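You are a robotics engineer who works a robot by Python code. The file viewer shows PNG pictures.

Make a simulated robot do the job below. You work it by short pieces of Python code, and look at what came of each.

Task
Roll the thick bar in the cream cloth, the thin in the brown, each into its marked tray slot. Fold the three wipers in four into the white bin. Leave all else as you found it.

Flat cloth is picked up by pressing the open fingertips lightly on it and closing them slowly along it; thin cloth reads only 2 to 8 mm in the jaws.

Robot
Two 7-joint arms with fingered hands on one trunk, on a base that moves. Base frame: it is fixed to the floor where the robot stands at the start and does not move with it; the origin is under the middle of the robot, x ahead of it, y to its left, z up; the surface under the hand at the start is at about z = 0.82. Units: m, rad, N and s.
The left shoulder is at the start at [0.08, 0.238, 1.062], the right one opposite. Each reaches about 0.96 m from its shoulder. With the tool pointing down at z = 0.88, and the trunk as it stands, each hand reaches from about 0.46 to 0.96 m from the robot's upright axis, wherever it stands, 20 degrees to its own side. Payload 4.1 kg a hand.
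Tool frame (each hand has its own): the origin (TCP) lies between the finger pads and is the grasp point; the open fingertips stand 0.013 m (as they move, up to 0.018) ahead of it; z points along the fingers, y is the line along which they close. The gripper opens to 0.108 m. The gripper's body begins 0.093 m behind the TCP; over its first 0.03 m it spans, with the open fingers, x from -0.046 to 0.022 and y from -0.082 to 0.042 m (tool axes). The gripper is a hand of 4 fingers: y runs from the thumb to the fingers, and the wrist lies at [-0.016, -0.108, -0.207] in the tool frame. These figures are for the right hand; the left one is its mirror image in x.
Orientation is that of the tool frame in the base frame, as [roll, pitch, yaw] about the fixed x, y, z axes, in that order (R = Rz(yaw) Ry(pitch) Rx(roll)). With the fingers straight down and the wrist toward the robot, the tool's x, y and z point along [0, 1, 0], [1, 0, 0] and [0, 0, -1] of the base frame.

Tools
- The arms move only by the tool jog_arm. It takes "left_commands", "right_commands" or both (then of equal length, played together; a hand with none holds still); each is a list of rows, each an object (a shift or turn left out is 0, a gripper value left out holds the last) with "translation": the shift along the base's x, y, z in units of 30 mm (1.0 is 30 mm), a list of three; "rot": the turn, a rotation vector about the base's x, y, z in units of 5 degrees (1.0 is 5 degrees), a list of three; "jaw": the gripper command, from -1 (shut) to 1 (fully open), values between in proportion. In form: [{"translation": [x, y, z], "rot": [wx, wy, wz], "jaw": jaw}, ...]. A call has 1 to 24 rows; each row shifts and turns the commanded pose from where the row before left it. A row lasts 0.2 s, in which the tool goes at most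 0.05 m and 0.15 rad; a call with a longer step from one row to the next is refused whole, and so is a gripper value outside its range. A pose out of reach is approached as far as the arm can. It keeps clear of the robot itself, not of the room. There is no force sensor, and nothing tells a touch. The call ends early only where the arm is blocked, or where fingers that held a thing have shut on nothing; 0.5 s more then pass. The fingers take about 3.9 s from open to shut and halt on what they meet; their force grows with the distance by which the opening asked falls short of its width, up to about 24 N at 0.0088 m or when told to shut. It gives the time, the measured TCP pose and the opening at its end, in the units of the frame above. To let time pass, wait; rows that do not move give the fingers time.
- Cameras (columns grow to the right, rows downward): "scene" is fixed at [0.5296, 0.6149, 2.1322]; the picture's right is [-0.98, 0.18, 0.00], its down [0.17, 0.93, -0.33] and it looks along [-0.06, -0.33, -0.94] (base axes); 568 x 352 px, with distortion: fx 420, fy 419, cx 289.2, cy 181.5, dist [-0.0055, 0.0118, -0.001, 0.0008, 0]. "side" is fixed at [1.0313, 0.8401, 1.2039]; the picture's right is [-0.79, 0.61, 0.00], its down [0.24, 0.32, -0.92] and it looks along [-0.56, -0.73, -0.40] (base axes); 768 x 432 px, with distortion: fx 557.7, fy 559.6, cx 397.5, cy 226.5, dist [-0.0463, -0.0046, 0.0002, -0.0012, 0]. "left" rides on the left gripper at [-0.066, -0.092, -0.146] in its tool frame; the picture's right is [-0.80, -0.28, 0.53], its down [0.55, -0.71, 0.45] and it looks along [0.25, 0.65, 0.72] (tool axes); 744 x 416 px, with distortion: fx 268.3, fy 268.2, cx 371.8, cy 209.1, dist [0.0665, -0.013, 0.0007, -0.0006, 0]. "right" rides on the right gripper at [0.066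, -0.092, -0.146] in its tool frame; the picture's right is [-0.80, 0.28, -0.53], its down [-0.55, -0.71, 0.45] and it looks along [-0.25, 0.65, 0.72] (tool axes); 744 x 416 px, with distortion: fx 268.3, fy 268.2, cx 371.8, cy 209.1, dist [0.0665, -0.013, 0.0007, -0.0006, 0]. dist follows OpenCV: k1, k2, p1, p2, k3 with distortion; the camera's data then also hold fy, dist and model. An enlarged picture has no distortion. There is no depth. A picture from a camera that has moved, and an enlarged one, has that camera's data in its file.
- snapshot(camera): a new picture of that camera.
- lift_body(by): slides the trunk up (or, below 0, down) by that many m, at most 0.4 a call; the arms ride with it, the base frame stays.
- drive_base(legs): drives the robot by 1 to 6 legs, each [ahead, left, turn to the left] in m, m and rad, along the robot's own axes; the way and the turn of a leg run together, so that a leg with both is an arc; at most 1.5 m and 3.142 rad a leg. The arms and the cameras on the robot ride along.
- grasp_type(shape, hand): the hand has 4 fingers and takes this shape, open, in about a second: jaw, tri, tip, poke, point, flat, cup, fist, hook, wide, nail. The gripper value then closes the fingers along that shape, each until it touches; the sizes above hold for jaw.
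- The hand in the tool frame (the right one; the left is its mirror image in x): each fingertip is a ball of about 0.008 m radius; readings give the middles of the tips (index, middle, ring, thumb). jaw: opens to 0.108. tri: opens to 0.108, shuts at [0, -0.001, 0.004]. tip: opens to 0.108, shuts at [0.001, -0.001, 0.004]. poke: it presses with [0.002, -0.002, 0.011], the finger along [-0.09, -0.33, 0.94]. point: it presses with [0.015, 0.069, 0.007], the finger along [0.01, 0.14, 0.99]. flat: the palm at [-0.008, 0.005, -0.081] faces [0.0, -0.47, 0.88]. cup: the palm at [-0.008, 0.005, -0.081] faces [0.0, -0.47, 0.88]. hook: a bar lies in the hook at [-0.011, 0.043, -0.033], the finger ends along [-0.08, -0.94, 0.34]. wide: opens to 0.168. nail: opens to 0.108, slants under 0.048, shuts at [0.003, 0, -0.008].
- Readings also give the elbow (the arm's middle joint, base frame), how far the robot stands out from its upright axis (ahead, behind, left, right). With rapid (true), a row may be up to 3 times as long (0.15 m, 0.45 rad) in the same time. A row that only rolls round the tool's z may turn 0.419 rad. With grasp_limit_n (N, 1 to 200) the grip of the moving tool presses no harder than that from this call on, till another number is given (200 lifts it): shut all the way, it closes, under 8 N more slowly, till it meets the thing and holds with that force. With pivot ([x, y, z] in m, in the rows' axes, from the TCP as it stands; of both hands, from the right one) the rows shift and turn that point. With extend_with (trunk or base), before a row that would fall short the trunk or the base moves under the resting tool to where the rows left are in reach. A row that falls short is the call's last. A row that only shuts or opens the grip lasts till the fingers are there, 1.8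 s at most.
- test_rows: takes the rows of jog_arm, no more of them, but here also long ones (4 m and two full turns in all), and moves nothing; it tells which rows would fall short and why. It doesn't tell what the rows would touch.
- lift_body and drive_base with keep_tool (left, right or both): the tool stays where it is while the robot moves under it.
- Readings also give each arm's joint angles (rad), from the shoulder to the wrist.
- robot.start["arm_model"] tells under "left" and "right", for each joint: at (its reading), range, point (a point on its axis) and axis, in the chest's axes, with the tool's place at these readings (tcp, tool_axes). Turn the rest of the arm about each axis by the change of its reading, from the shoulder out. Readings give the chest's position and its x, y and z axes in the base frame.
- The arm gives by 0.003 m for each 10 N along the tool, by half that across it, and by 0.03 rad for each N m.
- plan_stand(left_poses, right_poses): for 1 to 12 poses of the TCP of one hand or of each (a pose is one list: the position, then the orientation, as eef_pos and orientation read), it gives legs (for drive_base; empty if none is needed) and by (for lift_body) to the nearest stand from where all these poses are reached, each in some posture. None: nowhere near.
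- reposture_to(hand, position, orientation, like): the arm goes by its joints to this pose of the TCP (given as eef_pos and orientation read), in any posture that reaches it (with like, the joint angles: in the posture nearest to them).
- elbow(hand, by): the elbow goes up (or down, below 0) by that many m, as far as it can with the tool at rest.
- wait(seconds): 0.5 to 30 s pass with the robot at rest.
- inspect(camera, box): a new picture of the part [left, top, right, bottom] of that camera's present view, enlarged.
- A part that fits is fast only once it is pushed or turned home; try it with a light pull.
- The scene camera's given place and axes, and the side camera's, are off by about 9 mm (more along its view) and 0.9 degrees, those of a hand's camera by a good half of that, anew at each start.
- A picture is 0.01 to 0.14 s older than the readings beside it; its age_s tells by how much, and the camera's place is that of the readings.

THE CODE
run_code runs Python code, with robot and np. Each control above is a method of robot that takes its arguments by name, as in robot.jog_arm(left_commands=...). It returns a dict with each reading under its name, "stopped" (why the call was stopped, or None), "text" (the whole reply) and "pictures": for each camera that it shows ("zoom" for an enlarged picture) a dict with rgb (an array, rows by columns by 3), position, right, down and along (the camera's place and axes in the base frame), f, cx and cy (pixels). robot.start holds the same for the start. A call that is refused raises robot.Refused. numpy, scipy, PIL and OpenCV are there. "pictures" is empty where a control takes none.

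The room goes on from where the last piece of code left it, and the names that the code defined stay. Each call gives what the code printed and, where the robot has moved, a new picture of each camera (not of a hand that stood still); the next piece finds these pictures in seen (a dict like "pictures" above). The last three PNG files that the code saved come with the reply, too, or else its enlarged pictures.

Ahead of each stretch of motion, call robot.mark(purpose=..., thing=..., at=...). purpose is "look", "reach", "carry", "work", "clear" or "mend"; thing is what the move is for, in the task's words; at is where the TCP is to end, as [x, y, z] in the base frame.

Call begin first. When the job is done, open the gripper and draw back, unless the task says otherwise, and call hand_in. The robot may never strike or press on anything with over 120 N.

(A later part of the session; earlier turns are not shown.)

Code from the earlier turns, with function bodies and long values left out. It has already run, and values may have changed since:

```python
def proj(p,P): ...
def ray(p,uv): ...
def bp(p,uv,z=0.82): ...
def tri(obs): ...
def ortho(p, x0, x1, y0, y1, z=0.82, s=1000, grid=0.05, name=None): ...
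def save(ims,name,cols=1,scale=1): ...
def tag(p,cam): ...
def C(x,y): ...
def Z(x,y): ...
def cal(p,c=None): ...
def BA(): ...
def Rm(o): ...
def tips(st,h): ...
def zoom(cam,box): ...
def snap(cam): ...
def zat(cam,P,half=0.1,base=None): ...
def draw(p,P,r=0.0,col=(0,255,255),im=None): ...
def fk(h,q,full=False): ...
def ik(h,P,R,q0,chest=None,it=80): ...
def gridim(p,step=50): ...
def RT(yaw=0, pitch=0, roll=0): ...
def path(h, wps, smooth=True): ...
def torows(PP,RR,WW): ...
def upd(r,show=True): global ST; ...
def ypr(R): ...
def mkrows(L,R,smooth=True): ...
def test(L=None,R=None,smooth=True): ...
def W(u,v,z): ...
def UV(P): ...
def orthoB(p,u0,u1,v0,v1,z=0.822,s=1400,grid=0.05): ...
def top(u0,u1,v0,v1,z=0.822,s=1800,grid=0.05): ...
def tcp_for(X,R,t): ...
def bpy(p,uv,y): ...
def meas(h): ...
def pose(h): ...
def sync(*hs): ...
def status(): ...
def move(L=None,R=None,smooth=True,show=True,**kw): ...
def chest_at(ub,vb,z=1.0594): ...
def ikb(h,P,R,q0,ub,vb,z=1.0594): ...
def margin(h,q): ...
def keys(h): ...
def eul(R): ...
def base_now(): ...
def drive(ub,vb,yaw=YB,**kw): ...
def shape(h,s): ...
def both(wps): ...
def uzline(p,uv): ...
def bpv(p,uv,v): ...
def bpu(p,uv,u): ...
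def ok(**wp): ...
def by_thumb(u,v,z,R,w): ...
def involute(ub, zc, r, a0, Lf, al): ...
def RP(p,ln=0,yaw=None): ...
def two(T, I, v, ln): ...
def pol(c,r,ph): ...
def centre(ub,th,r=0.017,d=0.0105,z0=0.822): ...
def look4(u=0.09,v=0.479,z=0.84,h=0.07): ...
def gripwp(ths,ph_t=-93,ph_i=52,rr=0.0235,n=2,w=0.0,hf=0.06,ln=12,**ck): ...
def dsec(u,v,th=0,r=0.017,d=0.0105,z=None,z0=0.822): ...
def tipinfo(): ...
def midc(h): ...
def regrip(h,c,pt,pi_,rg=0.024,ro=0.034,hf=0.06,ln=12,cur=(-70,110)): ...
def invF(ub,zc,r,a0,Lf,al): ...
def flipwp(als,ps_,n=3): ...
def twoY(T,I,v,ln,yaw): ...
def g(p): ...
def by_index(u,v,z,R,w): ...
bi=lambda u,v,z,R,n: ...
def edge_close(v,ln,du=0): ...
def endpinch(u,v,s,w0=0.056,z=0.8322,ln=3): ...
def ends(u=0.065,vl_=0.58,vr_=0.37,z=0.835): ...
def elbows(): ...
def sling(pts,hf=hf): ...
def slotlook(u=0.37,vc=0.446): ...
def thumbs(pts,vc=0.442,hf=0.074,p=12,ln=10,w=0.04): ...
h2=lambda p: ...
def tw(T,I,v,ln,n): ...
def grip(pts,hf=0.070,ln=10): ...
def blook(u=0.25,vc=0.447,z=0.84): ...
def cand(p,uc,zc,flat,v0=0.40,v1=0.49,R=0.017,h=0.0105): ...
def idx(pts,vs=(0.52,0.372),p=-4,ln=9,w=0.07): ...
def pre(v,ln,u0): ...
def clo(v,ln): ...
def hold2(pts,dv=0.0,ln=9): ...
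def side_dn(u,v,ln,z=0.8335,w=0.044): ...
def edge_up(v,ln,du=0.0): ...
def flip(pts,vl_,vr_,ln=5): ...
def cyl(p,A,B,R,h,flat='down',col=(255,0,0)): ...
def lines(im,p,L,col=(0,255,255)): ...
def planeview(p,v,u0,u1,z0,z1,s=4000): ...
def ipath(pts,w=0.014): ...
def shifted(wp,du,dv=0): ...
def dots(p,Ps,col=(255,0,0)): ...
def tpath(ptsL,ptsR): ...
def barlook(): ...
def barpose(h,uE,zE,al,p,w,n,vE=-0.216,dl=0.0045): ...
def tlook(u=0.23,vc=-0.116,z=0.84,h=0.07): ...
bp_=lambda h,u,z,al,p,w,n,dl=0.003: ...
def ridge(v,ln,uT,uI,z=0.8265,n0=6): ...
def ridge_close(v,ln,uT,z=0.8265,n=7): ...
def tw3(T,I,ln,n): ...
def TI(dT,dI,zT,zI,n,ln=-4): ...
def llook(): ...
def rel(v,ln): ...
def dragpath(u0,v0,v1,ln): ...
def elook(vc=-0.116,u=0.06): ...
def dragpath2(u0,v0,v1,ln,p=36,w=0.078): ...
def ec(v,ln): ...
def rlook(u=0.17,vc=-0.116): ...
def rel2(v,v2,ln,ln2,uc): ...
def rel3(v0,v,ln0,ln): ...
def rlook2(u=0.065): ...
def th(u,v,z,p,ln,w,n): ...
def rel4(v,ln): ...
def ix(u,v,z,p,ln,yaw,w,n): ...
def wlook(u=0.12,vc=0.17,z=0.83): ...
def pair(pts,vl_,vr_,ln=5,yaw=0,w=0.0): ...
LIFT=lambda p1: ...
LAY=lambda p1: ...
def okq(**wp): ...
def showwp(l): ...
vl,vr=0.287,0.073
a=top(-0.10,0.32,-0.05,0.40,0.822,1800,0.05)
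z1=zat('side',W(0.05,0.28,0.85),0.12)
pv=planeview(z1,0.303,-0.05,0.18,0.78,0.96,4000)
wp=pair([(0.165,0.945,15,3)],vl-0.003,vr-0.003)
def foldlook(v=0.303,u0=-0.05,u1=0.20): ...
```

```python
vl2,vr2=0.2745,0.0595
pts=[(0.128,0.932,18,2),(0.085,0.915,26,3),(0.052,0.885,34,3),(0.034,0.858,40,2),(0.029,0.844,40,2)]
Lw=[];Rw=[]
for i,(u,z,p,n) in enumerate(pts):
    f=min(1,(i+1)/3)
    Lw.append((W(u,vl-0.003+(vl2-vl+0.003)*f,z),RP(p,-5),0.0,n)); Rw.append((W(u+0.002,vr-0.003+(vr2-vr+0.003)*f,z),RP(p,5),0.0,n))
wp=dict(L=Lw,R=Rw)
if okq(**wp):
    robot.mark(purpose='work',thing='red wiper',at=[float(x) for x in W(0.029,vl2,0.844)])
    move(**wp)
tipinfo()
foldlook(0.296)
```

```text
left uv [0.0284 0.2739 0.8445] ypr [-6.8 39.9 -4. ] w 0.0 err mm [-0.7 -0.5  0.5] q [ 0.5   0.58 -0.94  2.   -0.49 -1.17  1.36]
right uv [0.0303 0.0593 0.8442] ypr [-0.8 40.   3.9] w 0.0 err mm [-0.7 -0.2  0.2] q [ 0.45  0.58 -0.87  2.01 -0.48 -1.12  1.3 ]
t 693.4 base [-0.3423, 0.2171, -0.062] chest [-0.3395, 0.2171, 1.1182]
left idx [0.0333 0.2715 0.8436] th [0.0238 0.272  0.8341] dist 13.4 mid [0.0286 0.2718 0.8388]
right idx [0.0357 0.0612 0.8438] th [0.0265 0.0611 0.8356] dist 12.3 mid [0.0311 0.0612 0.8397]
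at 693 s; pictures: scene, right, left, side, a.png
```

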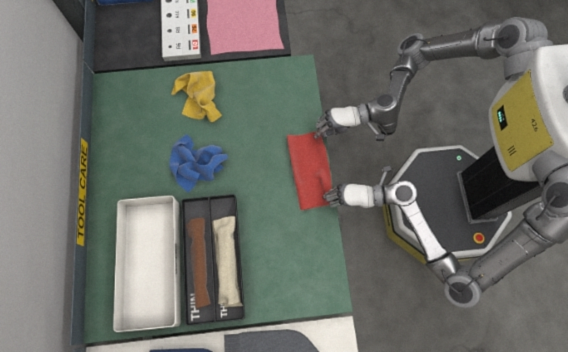

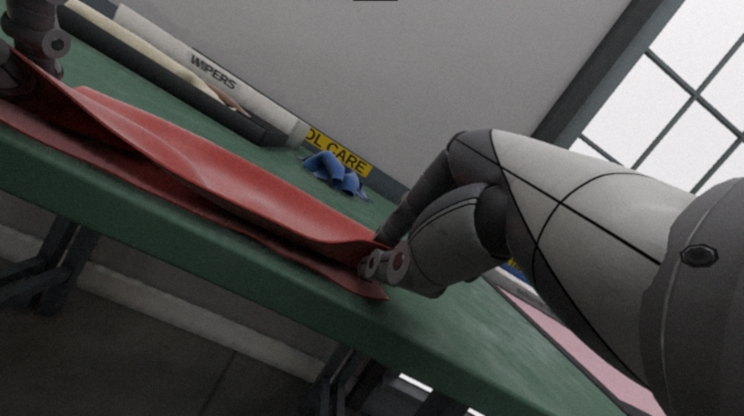

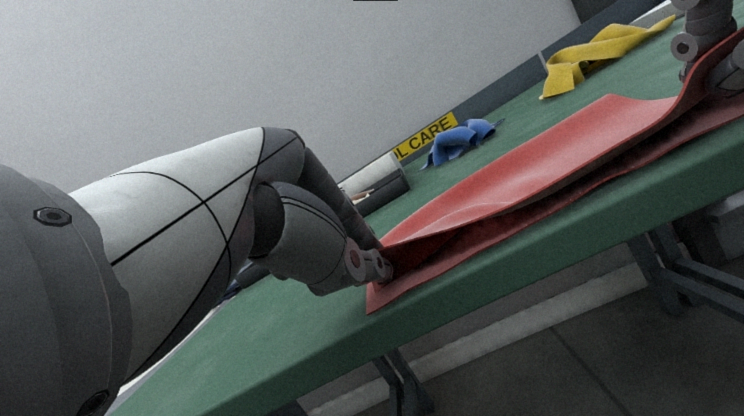

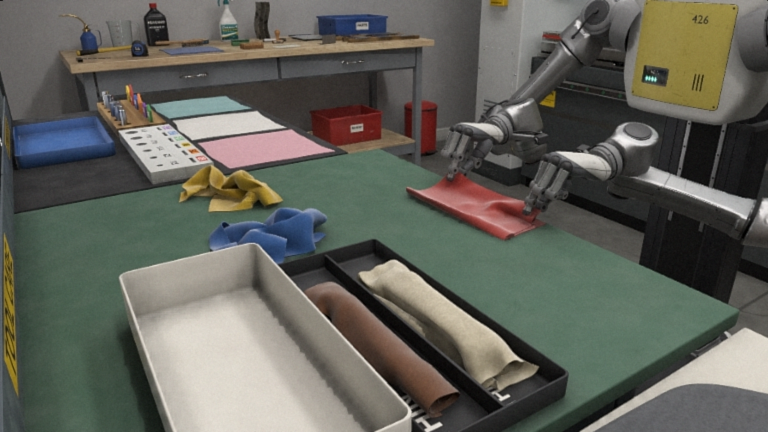

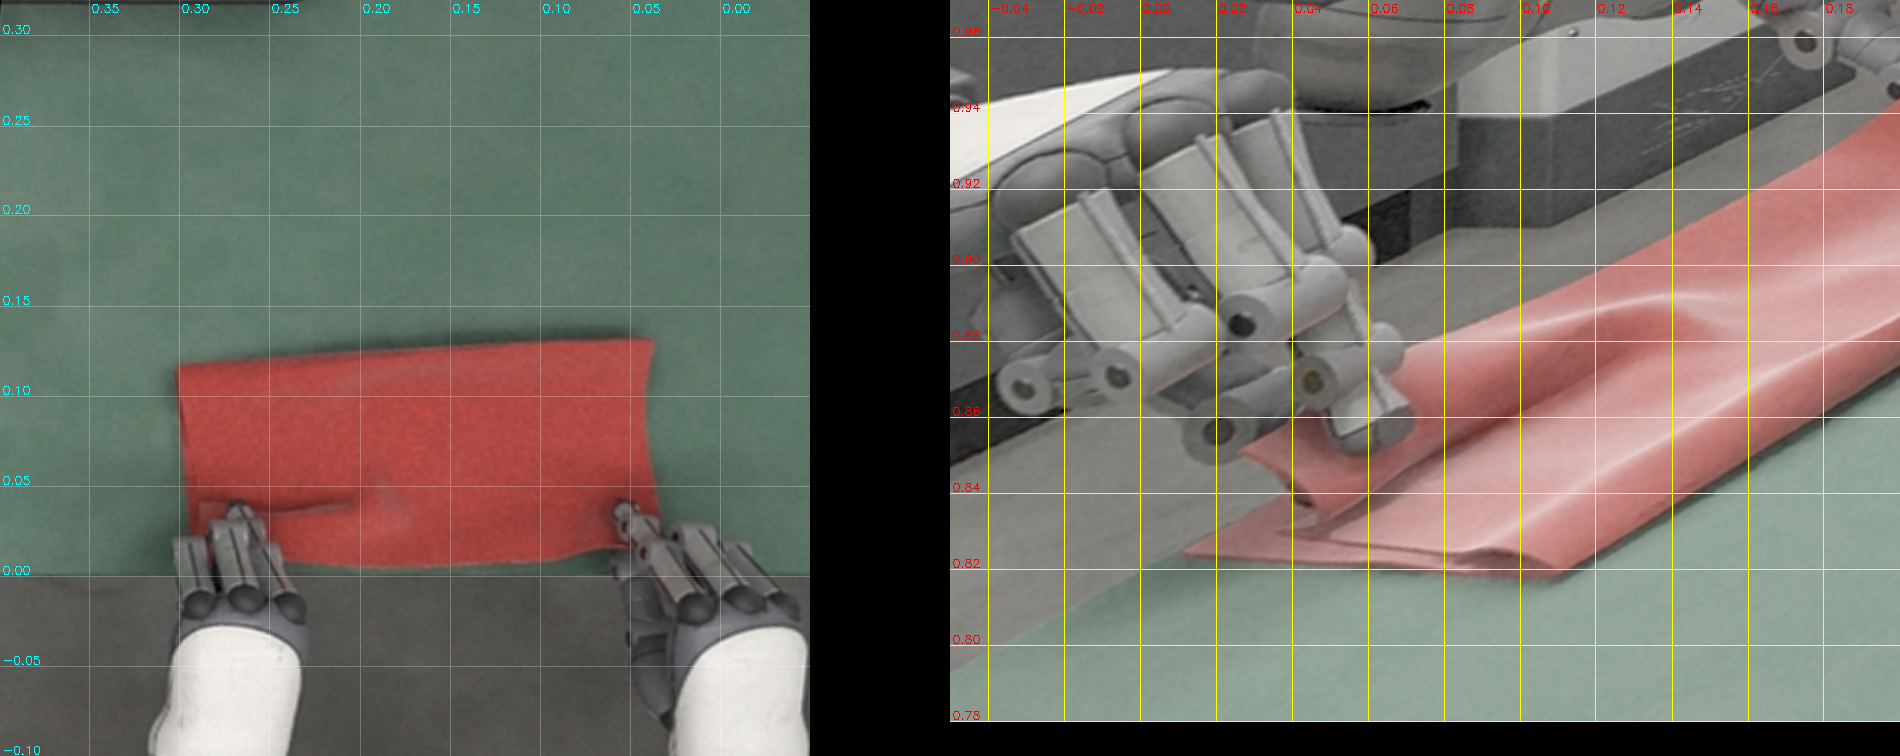

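```python
def pr2(pts,vl_,vr_,ln=5,dur=0.0):
    return dict(L=[(W(u,vl_,z),RP(p,-ln),0.0,n) for u,z,p,n in pts],R=[(W(u+dur,vr_,z),RP(p,ln),0.0,n) for u,z,p,n in pts])
pts=[(0.042,0.88,34,2),(0.08,0.92,26,2),(0.135,0.936,18,3),(0.178,0.922,15,3),(0.182,0.908,15,2)]
wp=pr2(pts,vl2+0.001,vr2-0.001)
if okq(**wp):
    robot.mark(purpose='mend',thing='red wiper',at=[float(x) for x in W(0.182,vl2,0.908)])
    move(**wp)
foldlook(0.298)
```

```text
left uv [0.1821 0.2747 0.9078] ypr [-5.3 15.2 -4.9] w 0.0 err mm [ 0.  -0.8 -0.2] q [ 0.98  0.52 -0.78  1.58  0.36 -1.27  1.02]
right uv [0.1816 0.0579 0.9075] ypr [-2.5 14.9  4.8] w 0.0 err mm [-0.4 -0.6 -0.5] q [ 0.95  0.53 -0.73  1.6   0.36 -1.27  0.98]
t 696.3 base [-0.3423, 0.2171, -0.062] chest [-0.3375, 0.217, 1.1182]
at 696 s; pictures: scene, right, left, side, a.png
```

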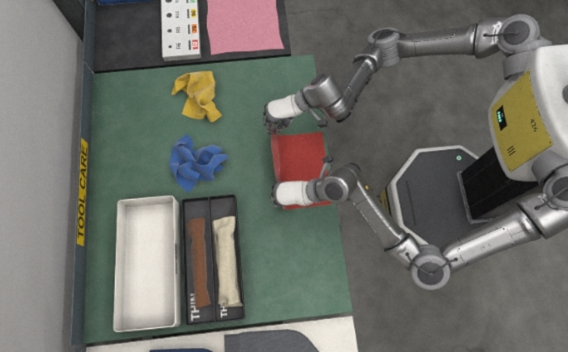

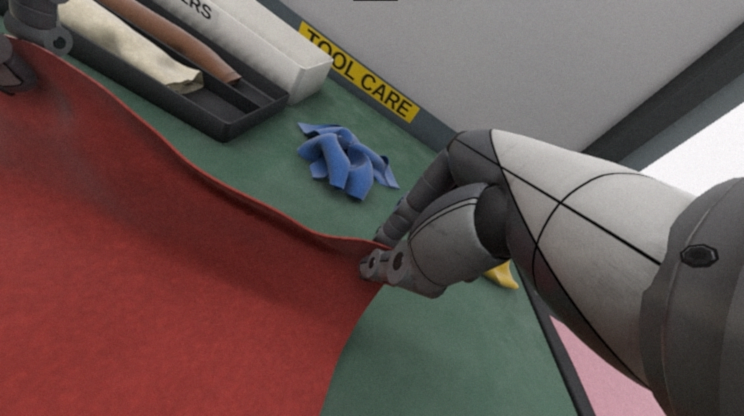

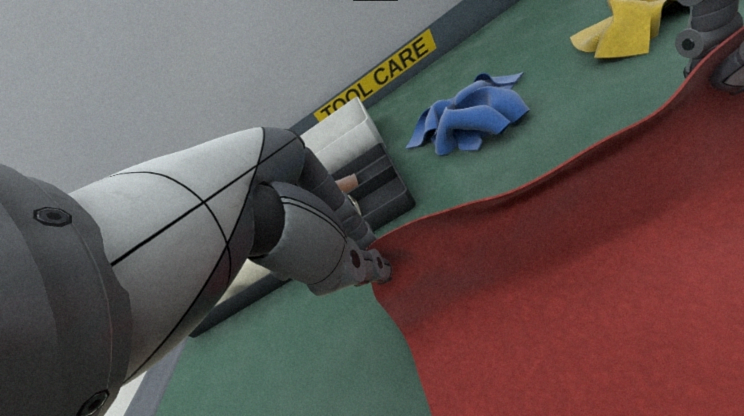

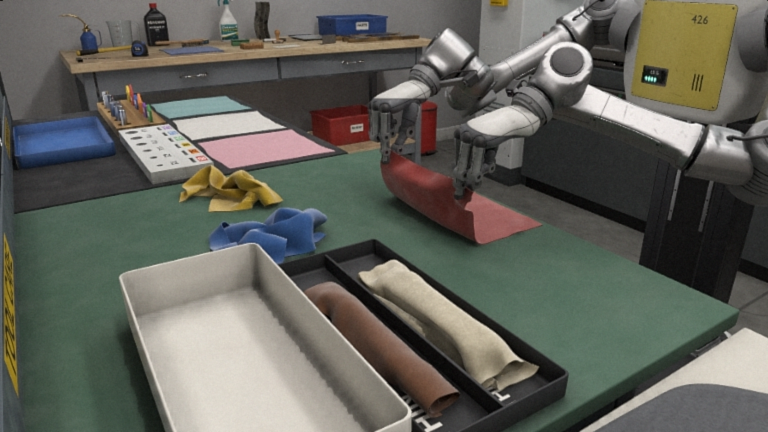

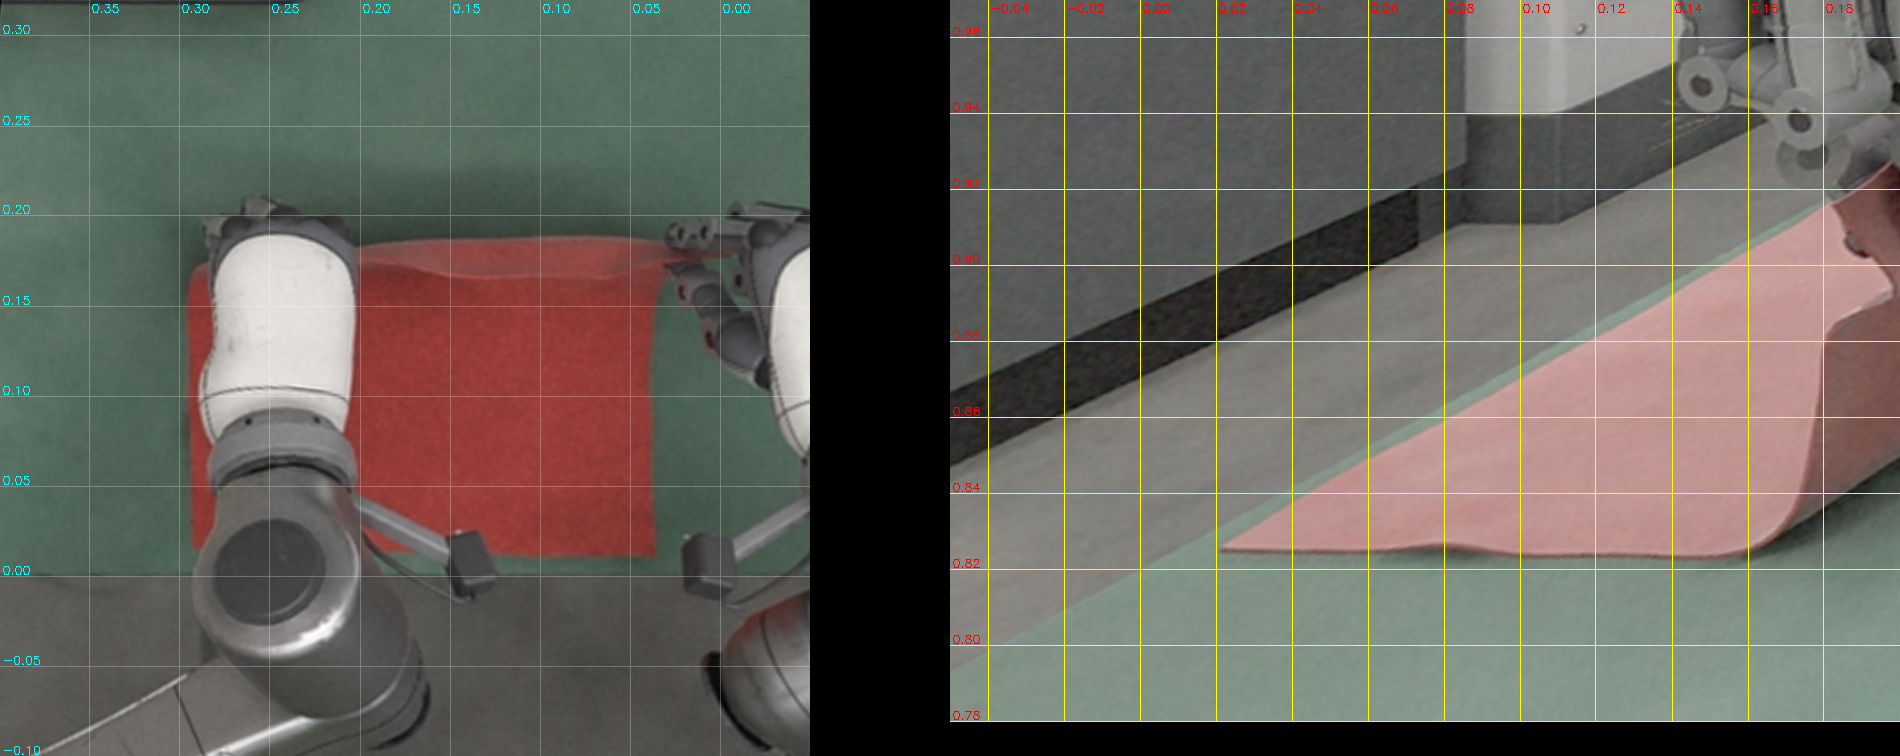

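```python
vl2,vr2=0.272,0.056
pts=[(0.14,0.908,18,2),(0.09,0.893,26,3),(0.052,0.870,34,3),(0.028,0.845,38,3)]
wp=pr2(pts,vl2,vr2,5,-0.002)
if okq(**wp):
    robot.mark(purpose='work',thing='red wiper',at=[float(x) for x in W(0.028,vl2,0.845)])
    move(**wp)
tipinfo()
foldlook(0.294)
```

```text
left uv [0.0273 0.272  0.8455] ypr [-6.7 38.  -4.1] w 0.0 err mm [-0.7  0.1  0.5] q [ 0.51  0.57 -0.93  2.01 -0.44 -1.2   1.32]
right uv [0.0247 0.0554 0.8449] ypr [-1. 38.  4.] w 0.0 err mm [-1.4 -0.5 -0.1] q [ 0.44  0.58 -0.85  2.04 -0.44 -1.15  1.26]
t 699.2 base [-0.3423, 0.2171, -0.062] chest [-0.3396, 0.2171, 1.1189]
left idx [0.0322 0.2696 0.8444] th [0.0224 0.2701 0.8352] dist 13.5 mid [0.0273 0.2699 0.8398]
right idx [0.0298 0.058  0.8443] th [0.0206 0.0572 0.8365] dist 12.1 mid [0.0252 0.0576 0.8404]
at 699 s; pictures: scene, right, left, side, a.png
```

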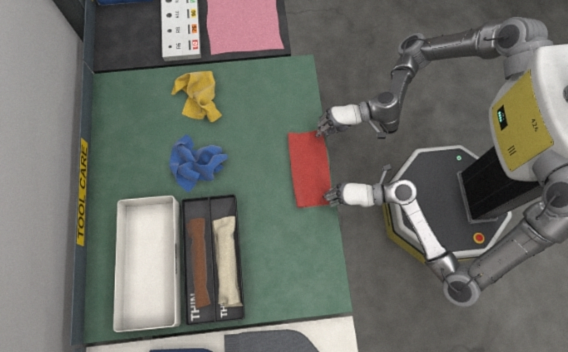

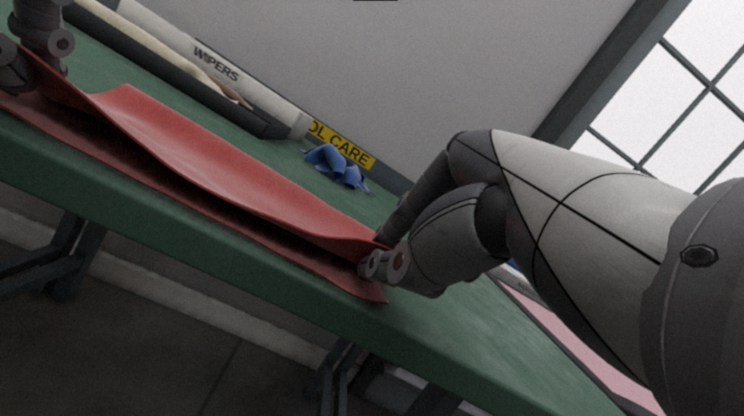

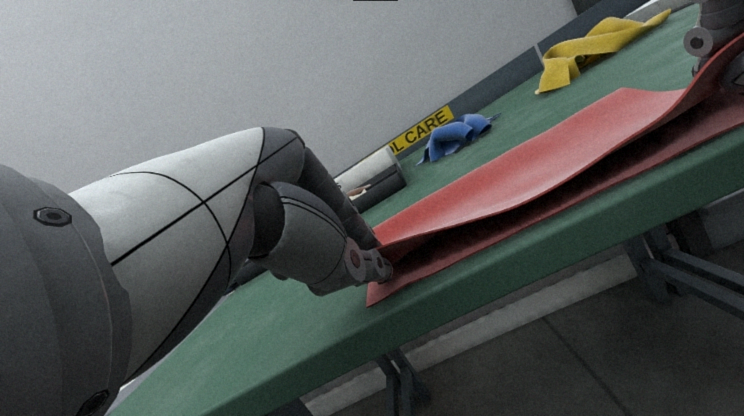

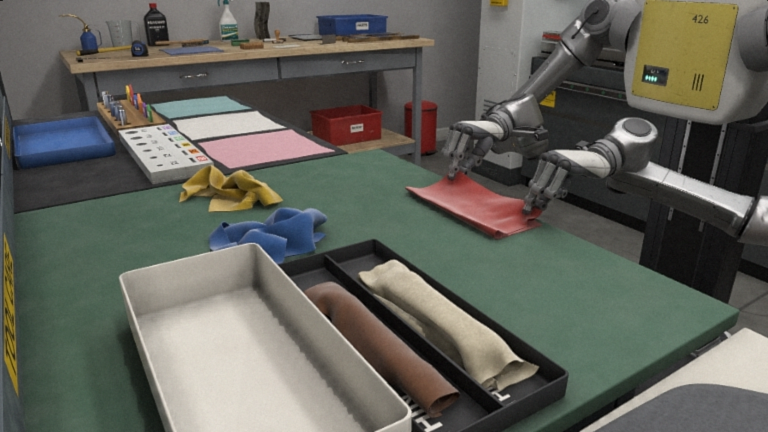

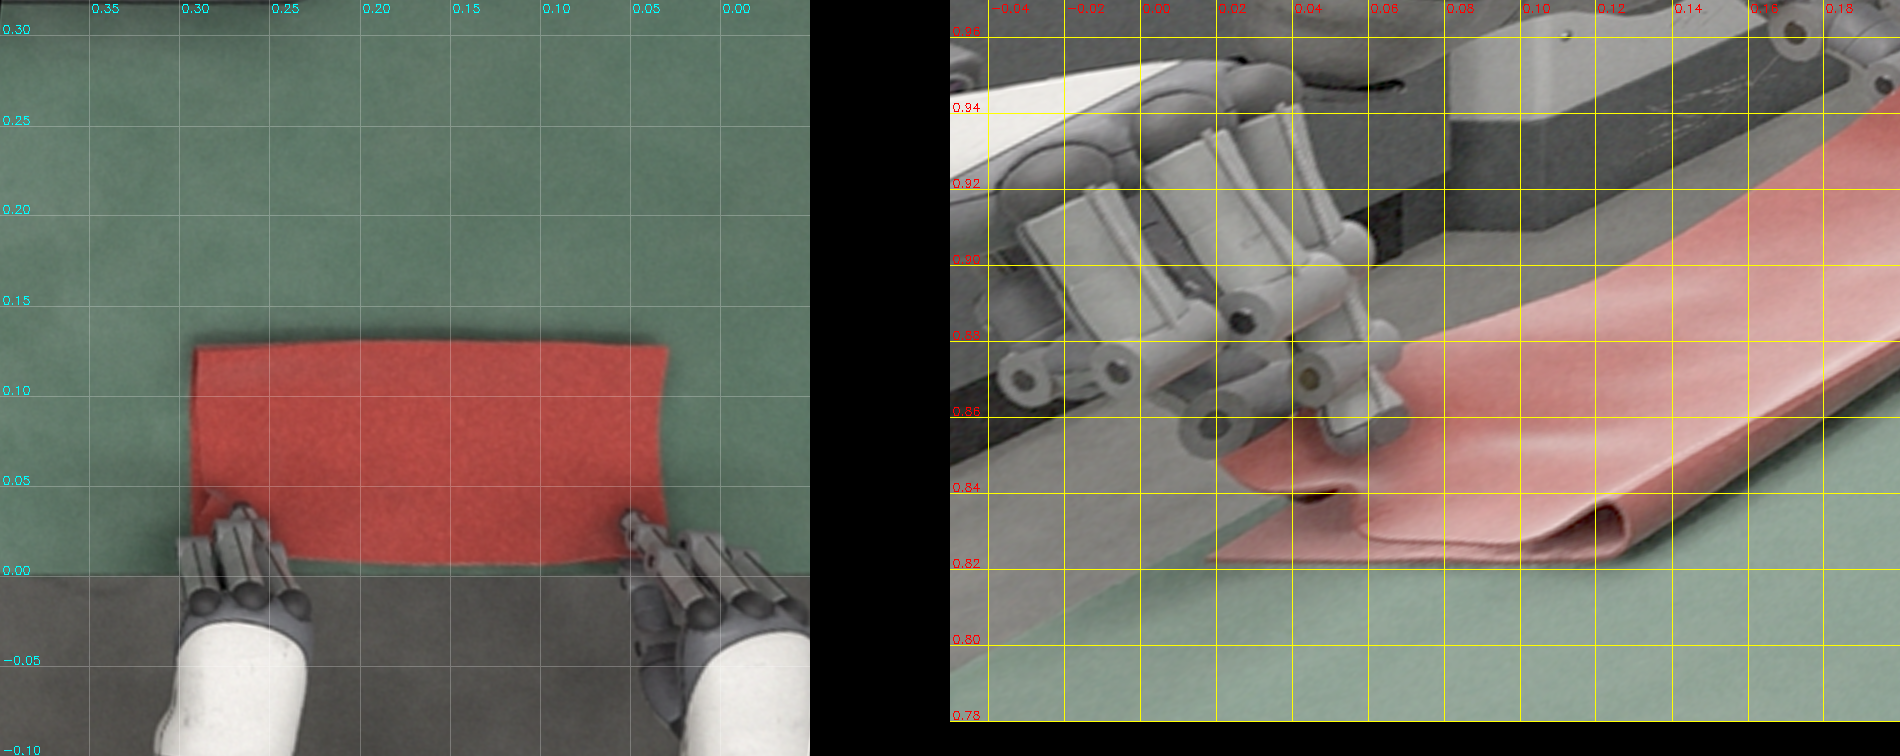

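```python
def rel1(v,ln,u0=0.022,p=38):
    return [th(u0-0.004,v,0.8355,p,ln,0.014,3),th(-0.014,v,0.836,p,ln,0.045,4),ix(u0+0.012,v,0.850,p,ln,0,0.078,5)]
wp=dict(L=rel1(0.270,-6),R=rel1(0.057,6,0.020))
if okq(**wp):
    robot.mark(purpose='clear',thing='red wiper',at=[float(x) for x in wp['L'][-1][0]])
    move(**wp)
tipinfo()
foldlook(0.294)
```

```text
left uv [-0.006   0.27    0.8237] ypr [-7.5 38.1 -4.8] w 0.0462 err mm [-0.4 -0.3  0.1] q [ 0.44  0.58 -0.97  2.06 -0.53 -1.19  1.36]
right uv [-0.0089  0.0563  0.8236] ypr [ 0.1 38.1  5. ] w 0.0482 err mm [-1.3 -0.2  0. ] q [ 0.35  0.59 -0.87  2.09 -0.51 -1.12  1.29]
t 702.2 base [-0.3423, 0.2171, -0.062] chest [-0.3399, 0.217, 1.1186]
left idx [0.0228 0.27   0.841 ] th [-0.0305  0.2725  0.8008] dist 66.8 mid [-0.0038  0.2712  0.8209]
right idx [0.0191 0.057  0.8404] th [-0.0334  0.0535  0.8   ] dist 66.3 mid [-0.0072  0.0552  0.8202]
at 703 s; pictures: scene, right, left, side, a.png
```

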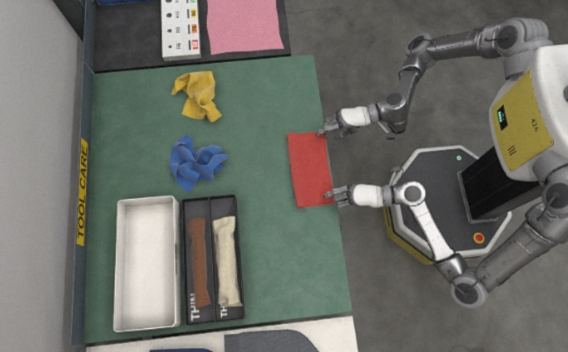

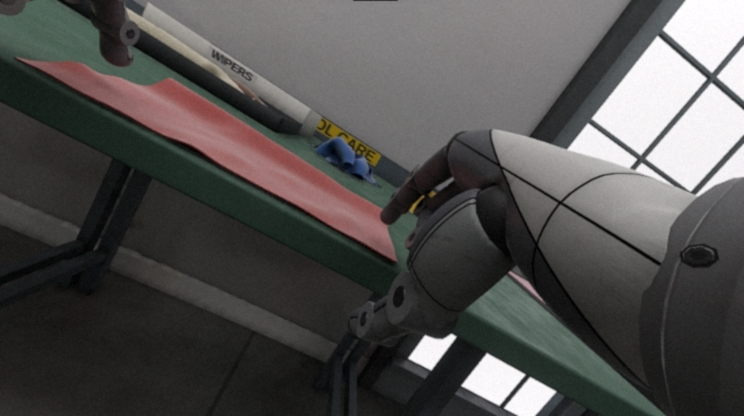

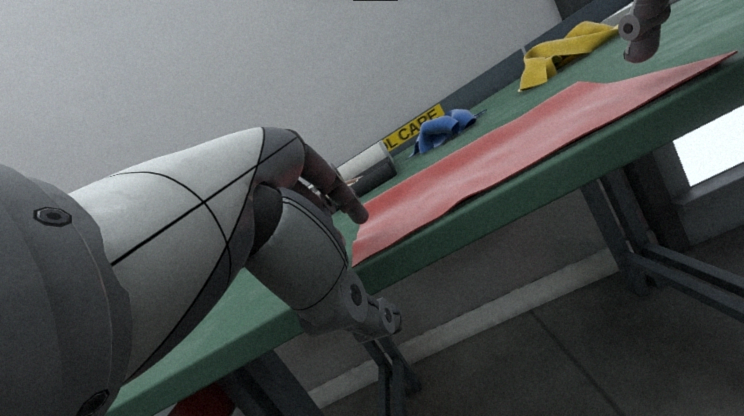

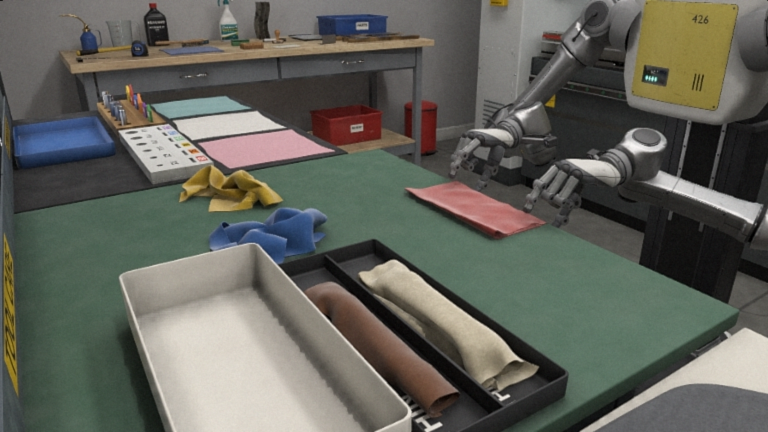

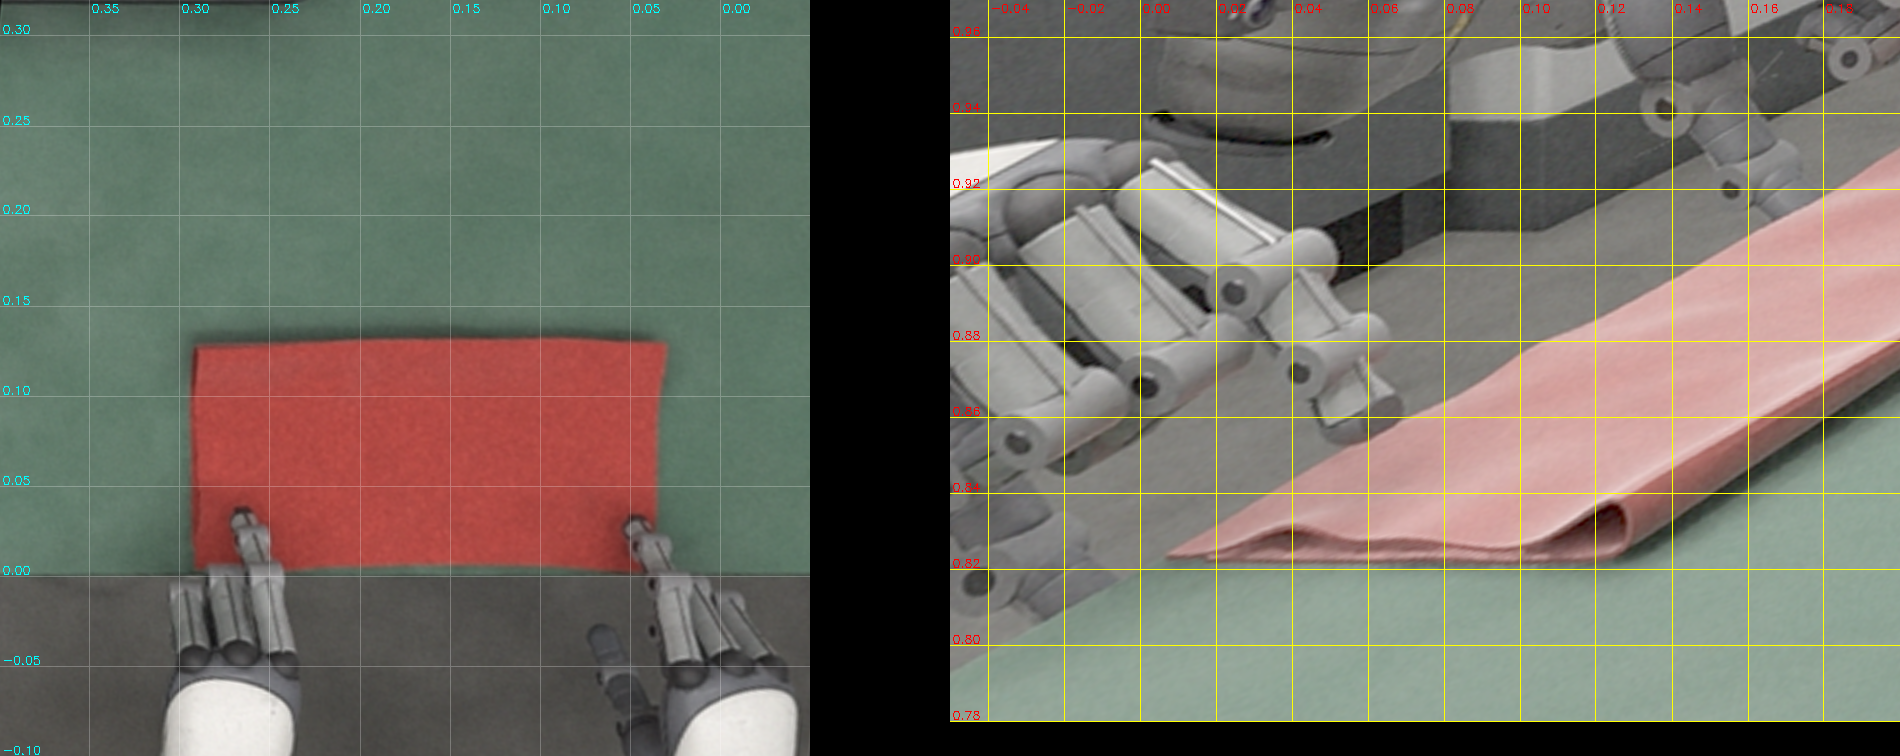

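```python
vl3,vr3=0.273,0.057
def pdrag(u0,v,ln,z=0.827,n=5,v1=None):
    v1=v if v1 is None else v1
    return [ix(u0,v,z,38,ln,0,0.078,3),ix(0.006,v1,z,38,ln,0,0.078,n),ix(-0.002,v1,z+0.001,40,ln,0,0.078,2)]
wp=dict(L=pdrag(0.030,vl3,-6),R=pdrag(0.028,vr3,6))
if okq(**wp):
    robot.mark(purpose='work',thing='red wiper',at=[float(x) for x in wp['L'][-1][0]])
    move(**wp)
tipinfo()
foldlook(0.294)
```

```text
left uv [-0.0418  0.2729  0.8021] ypr [-7.7 40.3 -4.8] w 0.0823 err mm [-1.2 -0.4  1.9] q [ 0.34  0.59 -1.    2.08 -0.68 -1.16  1.41]
right uv [-0.043   0.0558  0.8018] ypr [ 0.4 40.5  4.6] w 0.0777 err mm [-2.4 -0.7  1.6] q [ 0.25  0.59 -0.9   2.09 -0.67 -1.06  1.34]
t 705.0 base [-0.3423, 0.2171, -0.062] chest [-0.3413, 0.2172, 1.1182]
left idx [-0.0019  0.2729  0.8276] th [-0.0754  0.2768  0.7688] dist 94.2 mid [-0.0386  0.2748  0.7982]
right idx [-0.0061  0.0565  0.8262] th [-0.0765  0.0512  0.7688] dist 91.0 mid [-0.0413  0.0538  0.7975]
at 705 s; pictures: scene, right, left, side, a.png
```

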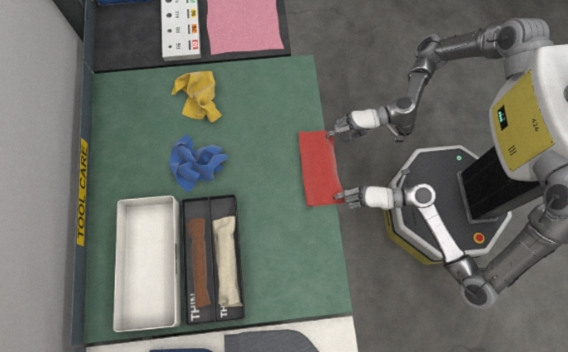

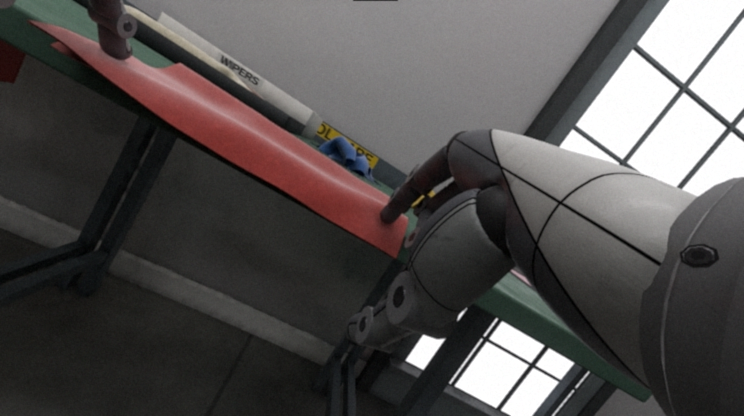

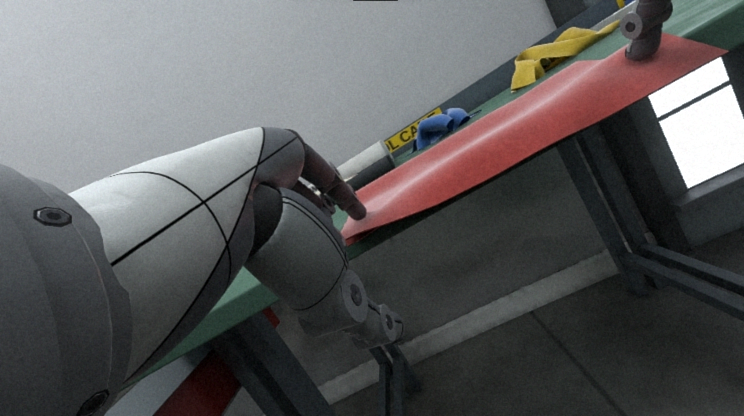

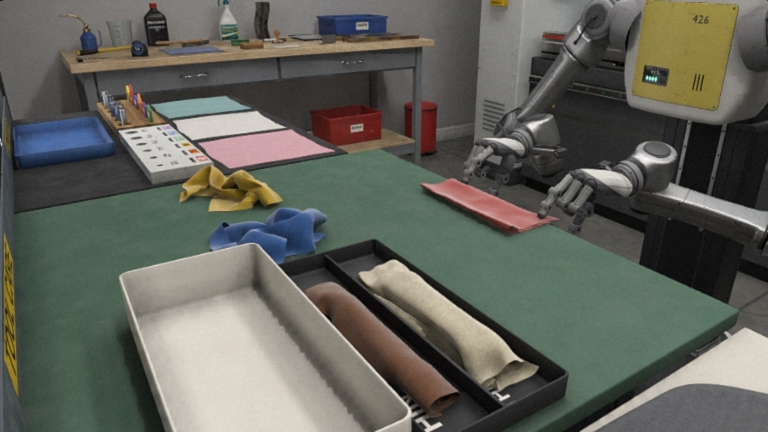

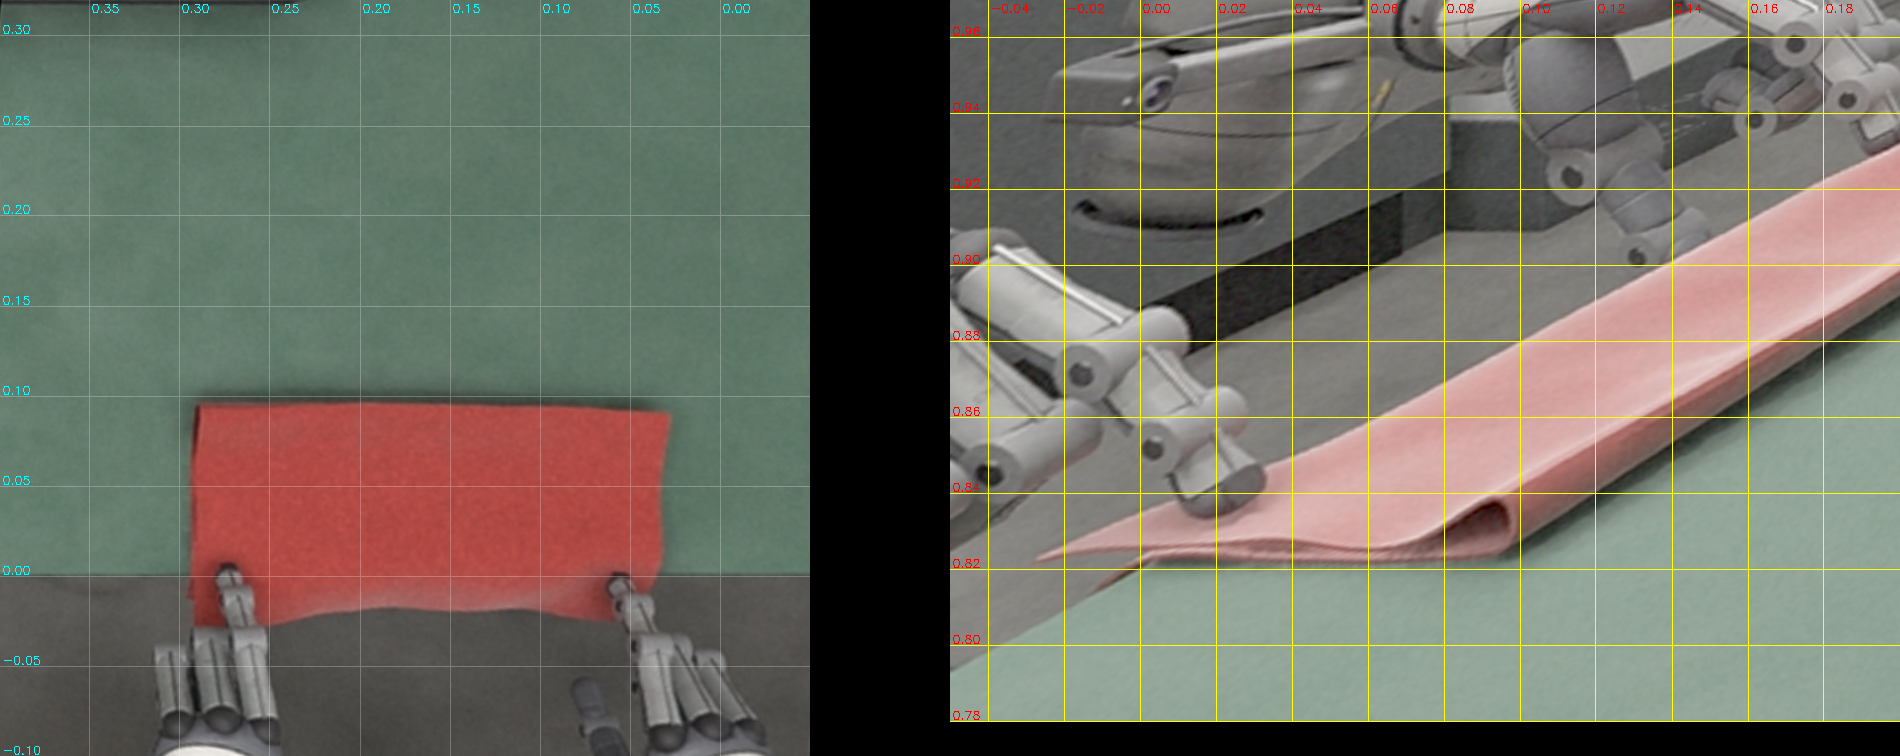

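```python
def ec2(v,ln,dz=0.0):
    return [tw((-0.050,0.766),(-0.002,0.828+dz),v,ln,4),tw((-0.027,0.779),(-0.001,0.828+dz),v,ln,4),tw((-0.0145,0.801),(0.000,0.8285+dz),v,ln,5),
            (W(-0.008,v,0.8255+dz),RP(57,ln),0.004,2),(W(-0.008,v,0.829+dz),RP(55,ln),0.0,1),(None,None,0.0,3)]
Lw=ec2(vl3,-6)
Rw=[ix(0.0,0.06,0.875,31,6,0,0.065,3),ix(0.06,0.12,0.895,18,7,0,0.05,5),ix(0.112,0.235,0.888,0,8,0,0.03,7),ix(0.112,0.271,0.862,-5,8,0,0.026,4)]
wp=dict(L=Lw,R=Rw)
showwp(Lw); showwp(Rw)
if ok(**wp):
    robot.mark(purpose='reach',thing='red wiper',at=[float(x) for x in Rw[-1][0]])
    move(**wp)
tipinfo(); elbows()
foldlook(0.294)
```

```text
[-0.0284  0.2733  0.7988] [-8.6 52.4 -3.7] 0.0624 4
[-0.0166  0.2733  0.8049] [-9.1 62.2 -2.8] 0.0395 4
[-0.0099  0.2733  0.8161] [-9.1 62.3 -2.8] 0.0151 5
[-0.008   0.273   0.8255] [-8.9 57.1 -3.3] 0.004 2
[-0.008  0.273  0.829] [-8.8 55.1 -3.4] 0.0 1
None None 0.0 3
[-0.037   0.0596  0.857 ] [-0.7 31.1  5.1] 0.065 3
[0.027  0.1196 0.888 ] [-1.7 18.1  6.7] 0.05 5
[0.0885 0.2345 0.8916] [-3.8 -0.   8. ] 0.03 7
[0.0909 0.2705 0.8674] [-4.5 -5.   8. ] 0.026 4
every row is in reach
left fingertips at the last pose, as now bent (base frame): [[0.309, 0.271, 0.865], [0.239, 0.289, 0.854], [0.231, 0.309, 0.855], [0.256, 0.279, 0.789]]
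right fingertips at the last pose, as now bent (base frame): [[0.422, 0.261, 0.86], [0.377, 0.247, 0.917], [0.373, 0.228, 0.924], [0.331, 0.262, 0.868]]
left uv [-0.0083  0.2733  0.83  ] ypr [-8.8 55.2 -3.4] w 0.0 err mm [-0.3  0.3  1. ] q [ 0.33  0.57 -0.96  1.92 -1.   -1.    1.61]
right uv [0.0893 0.2711 0.8672] ypr [-4.6 -4.8  7.8] w 0.0262 err mm [-1.6  0.7 -0.2] q [ 1.11  0.18 -0.86  1.44  0.52 -1.56  1.2 ]
t 709.6 base [-0.3423, 0.2171, -0.062] chest [-0.339, 0.2183, 1.118]
left idx [-0.0028  0.271   0.8301] th [-0.011   0.2727  0.8163] dist 16.1 mid [-0.0069  0.2719  0.8232]
right idx [0.1085 0.2708 0.8616] th [0.0665 0.2707 0.8663] dist 42.3 mid [0.0875 0.2708 0.864 ]
left elbow [-0.4095  0.592   0.809 ]
right elbow [-0.191  -0.0358  0.965 ]
at 710 s; pictures: scene, right, left, side, a.png
```

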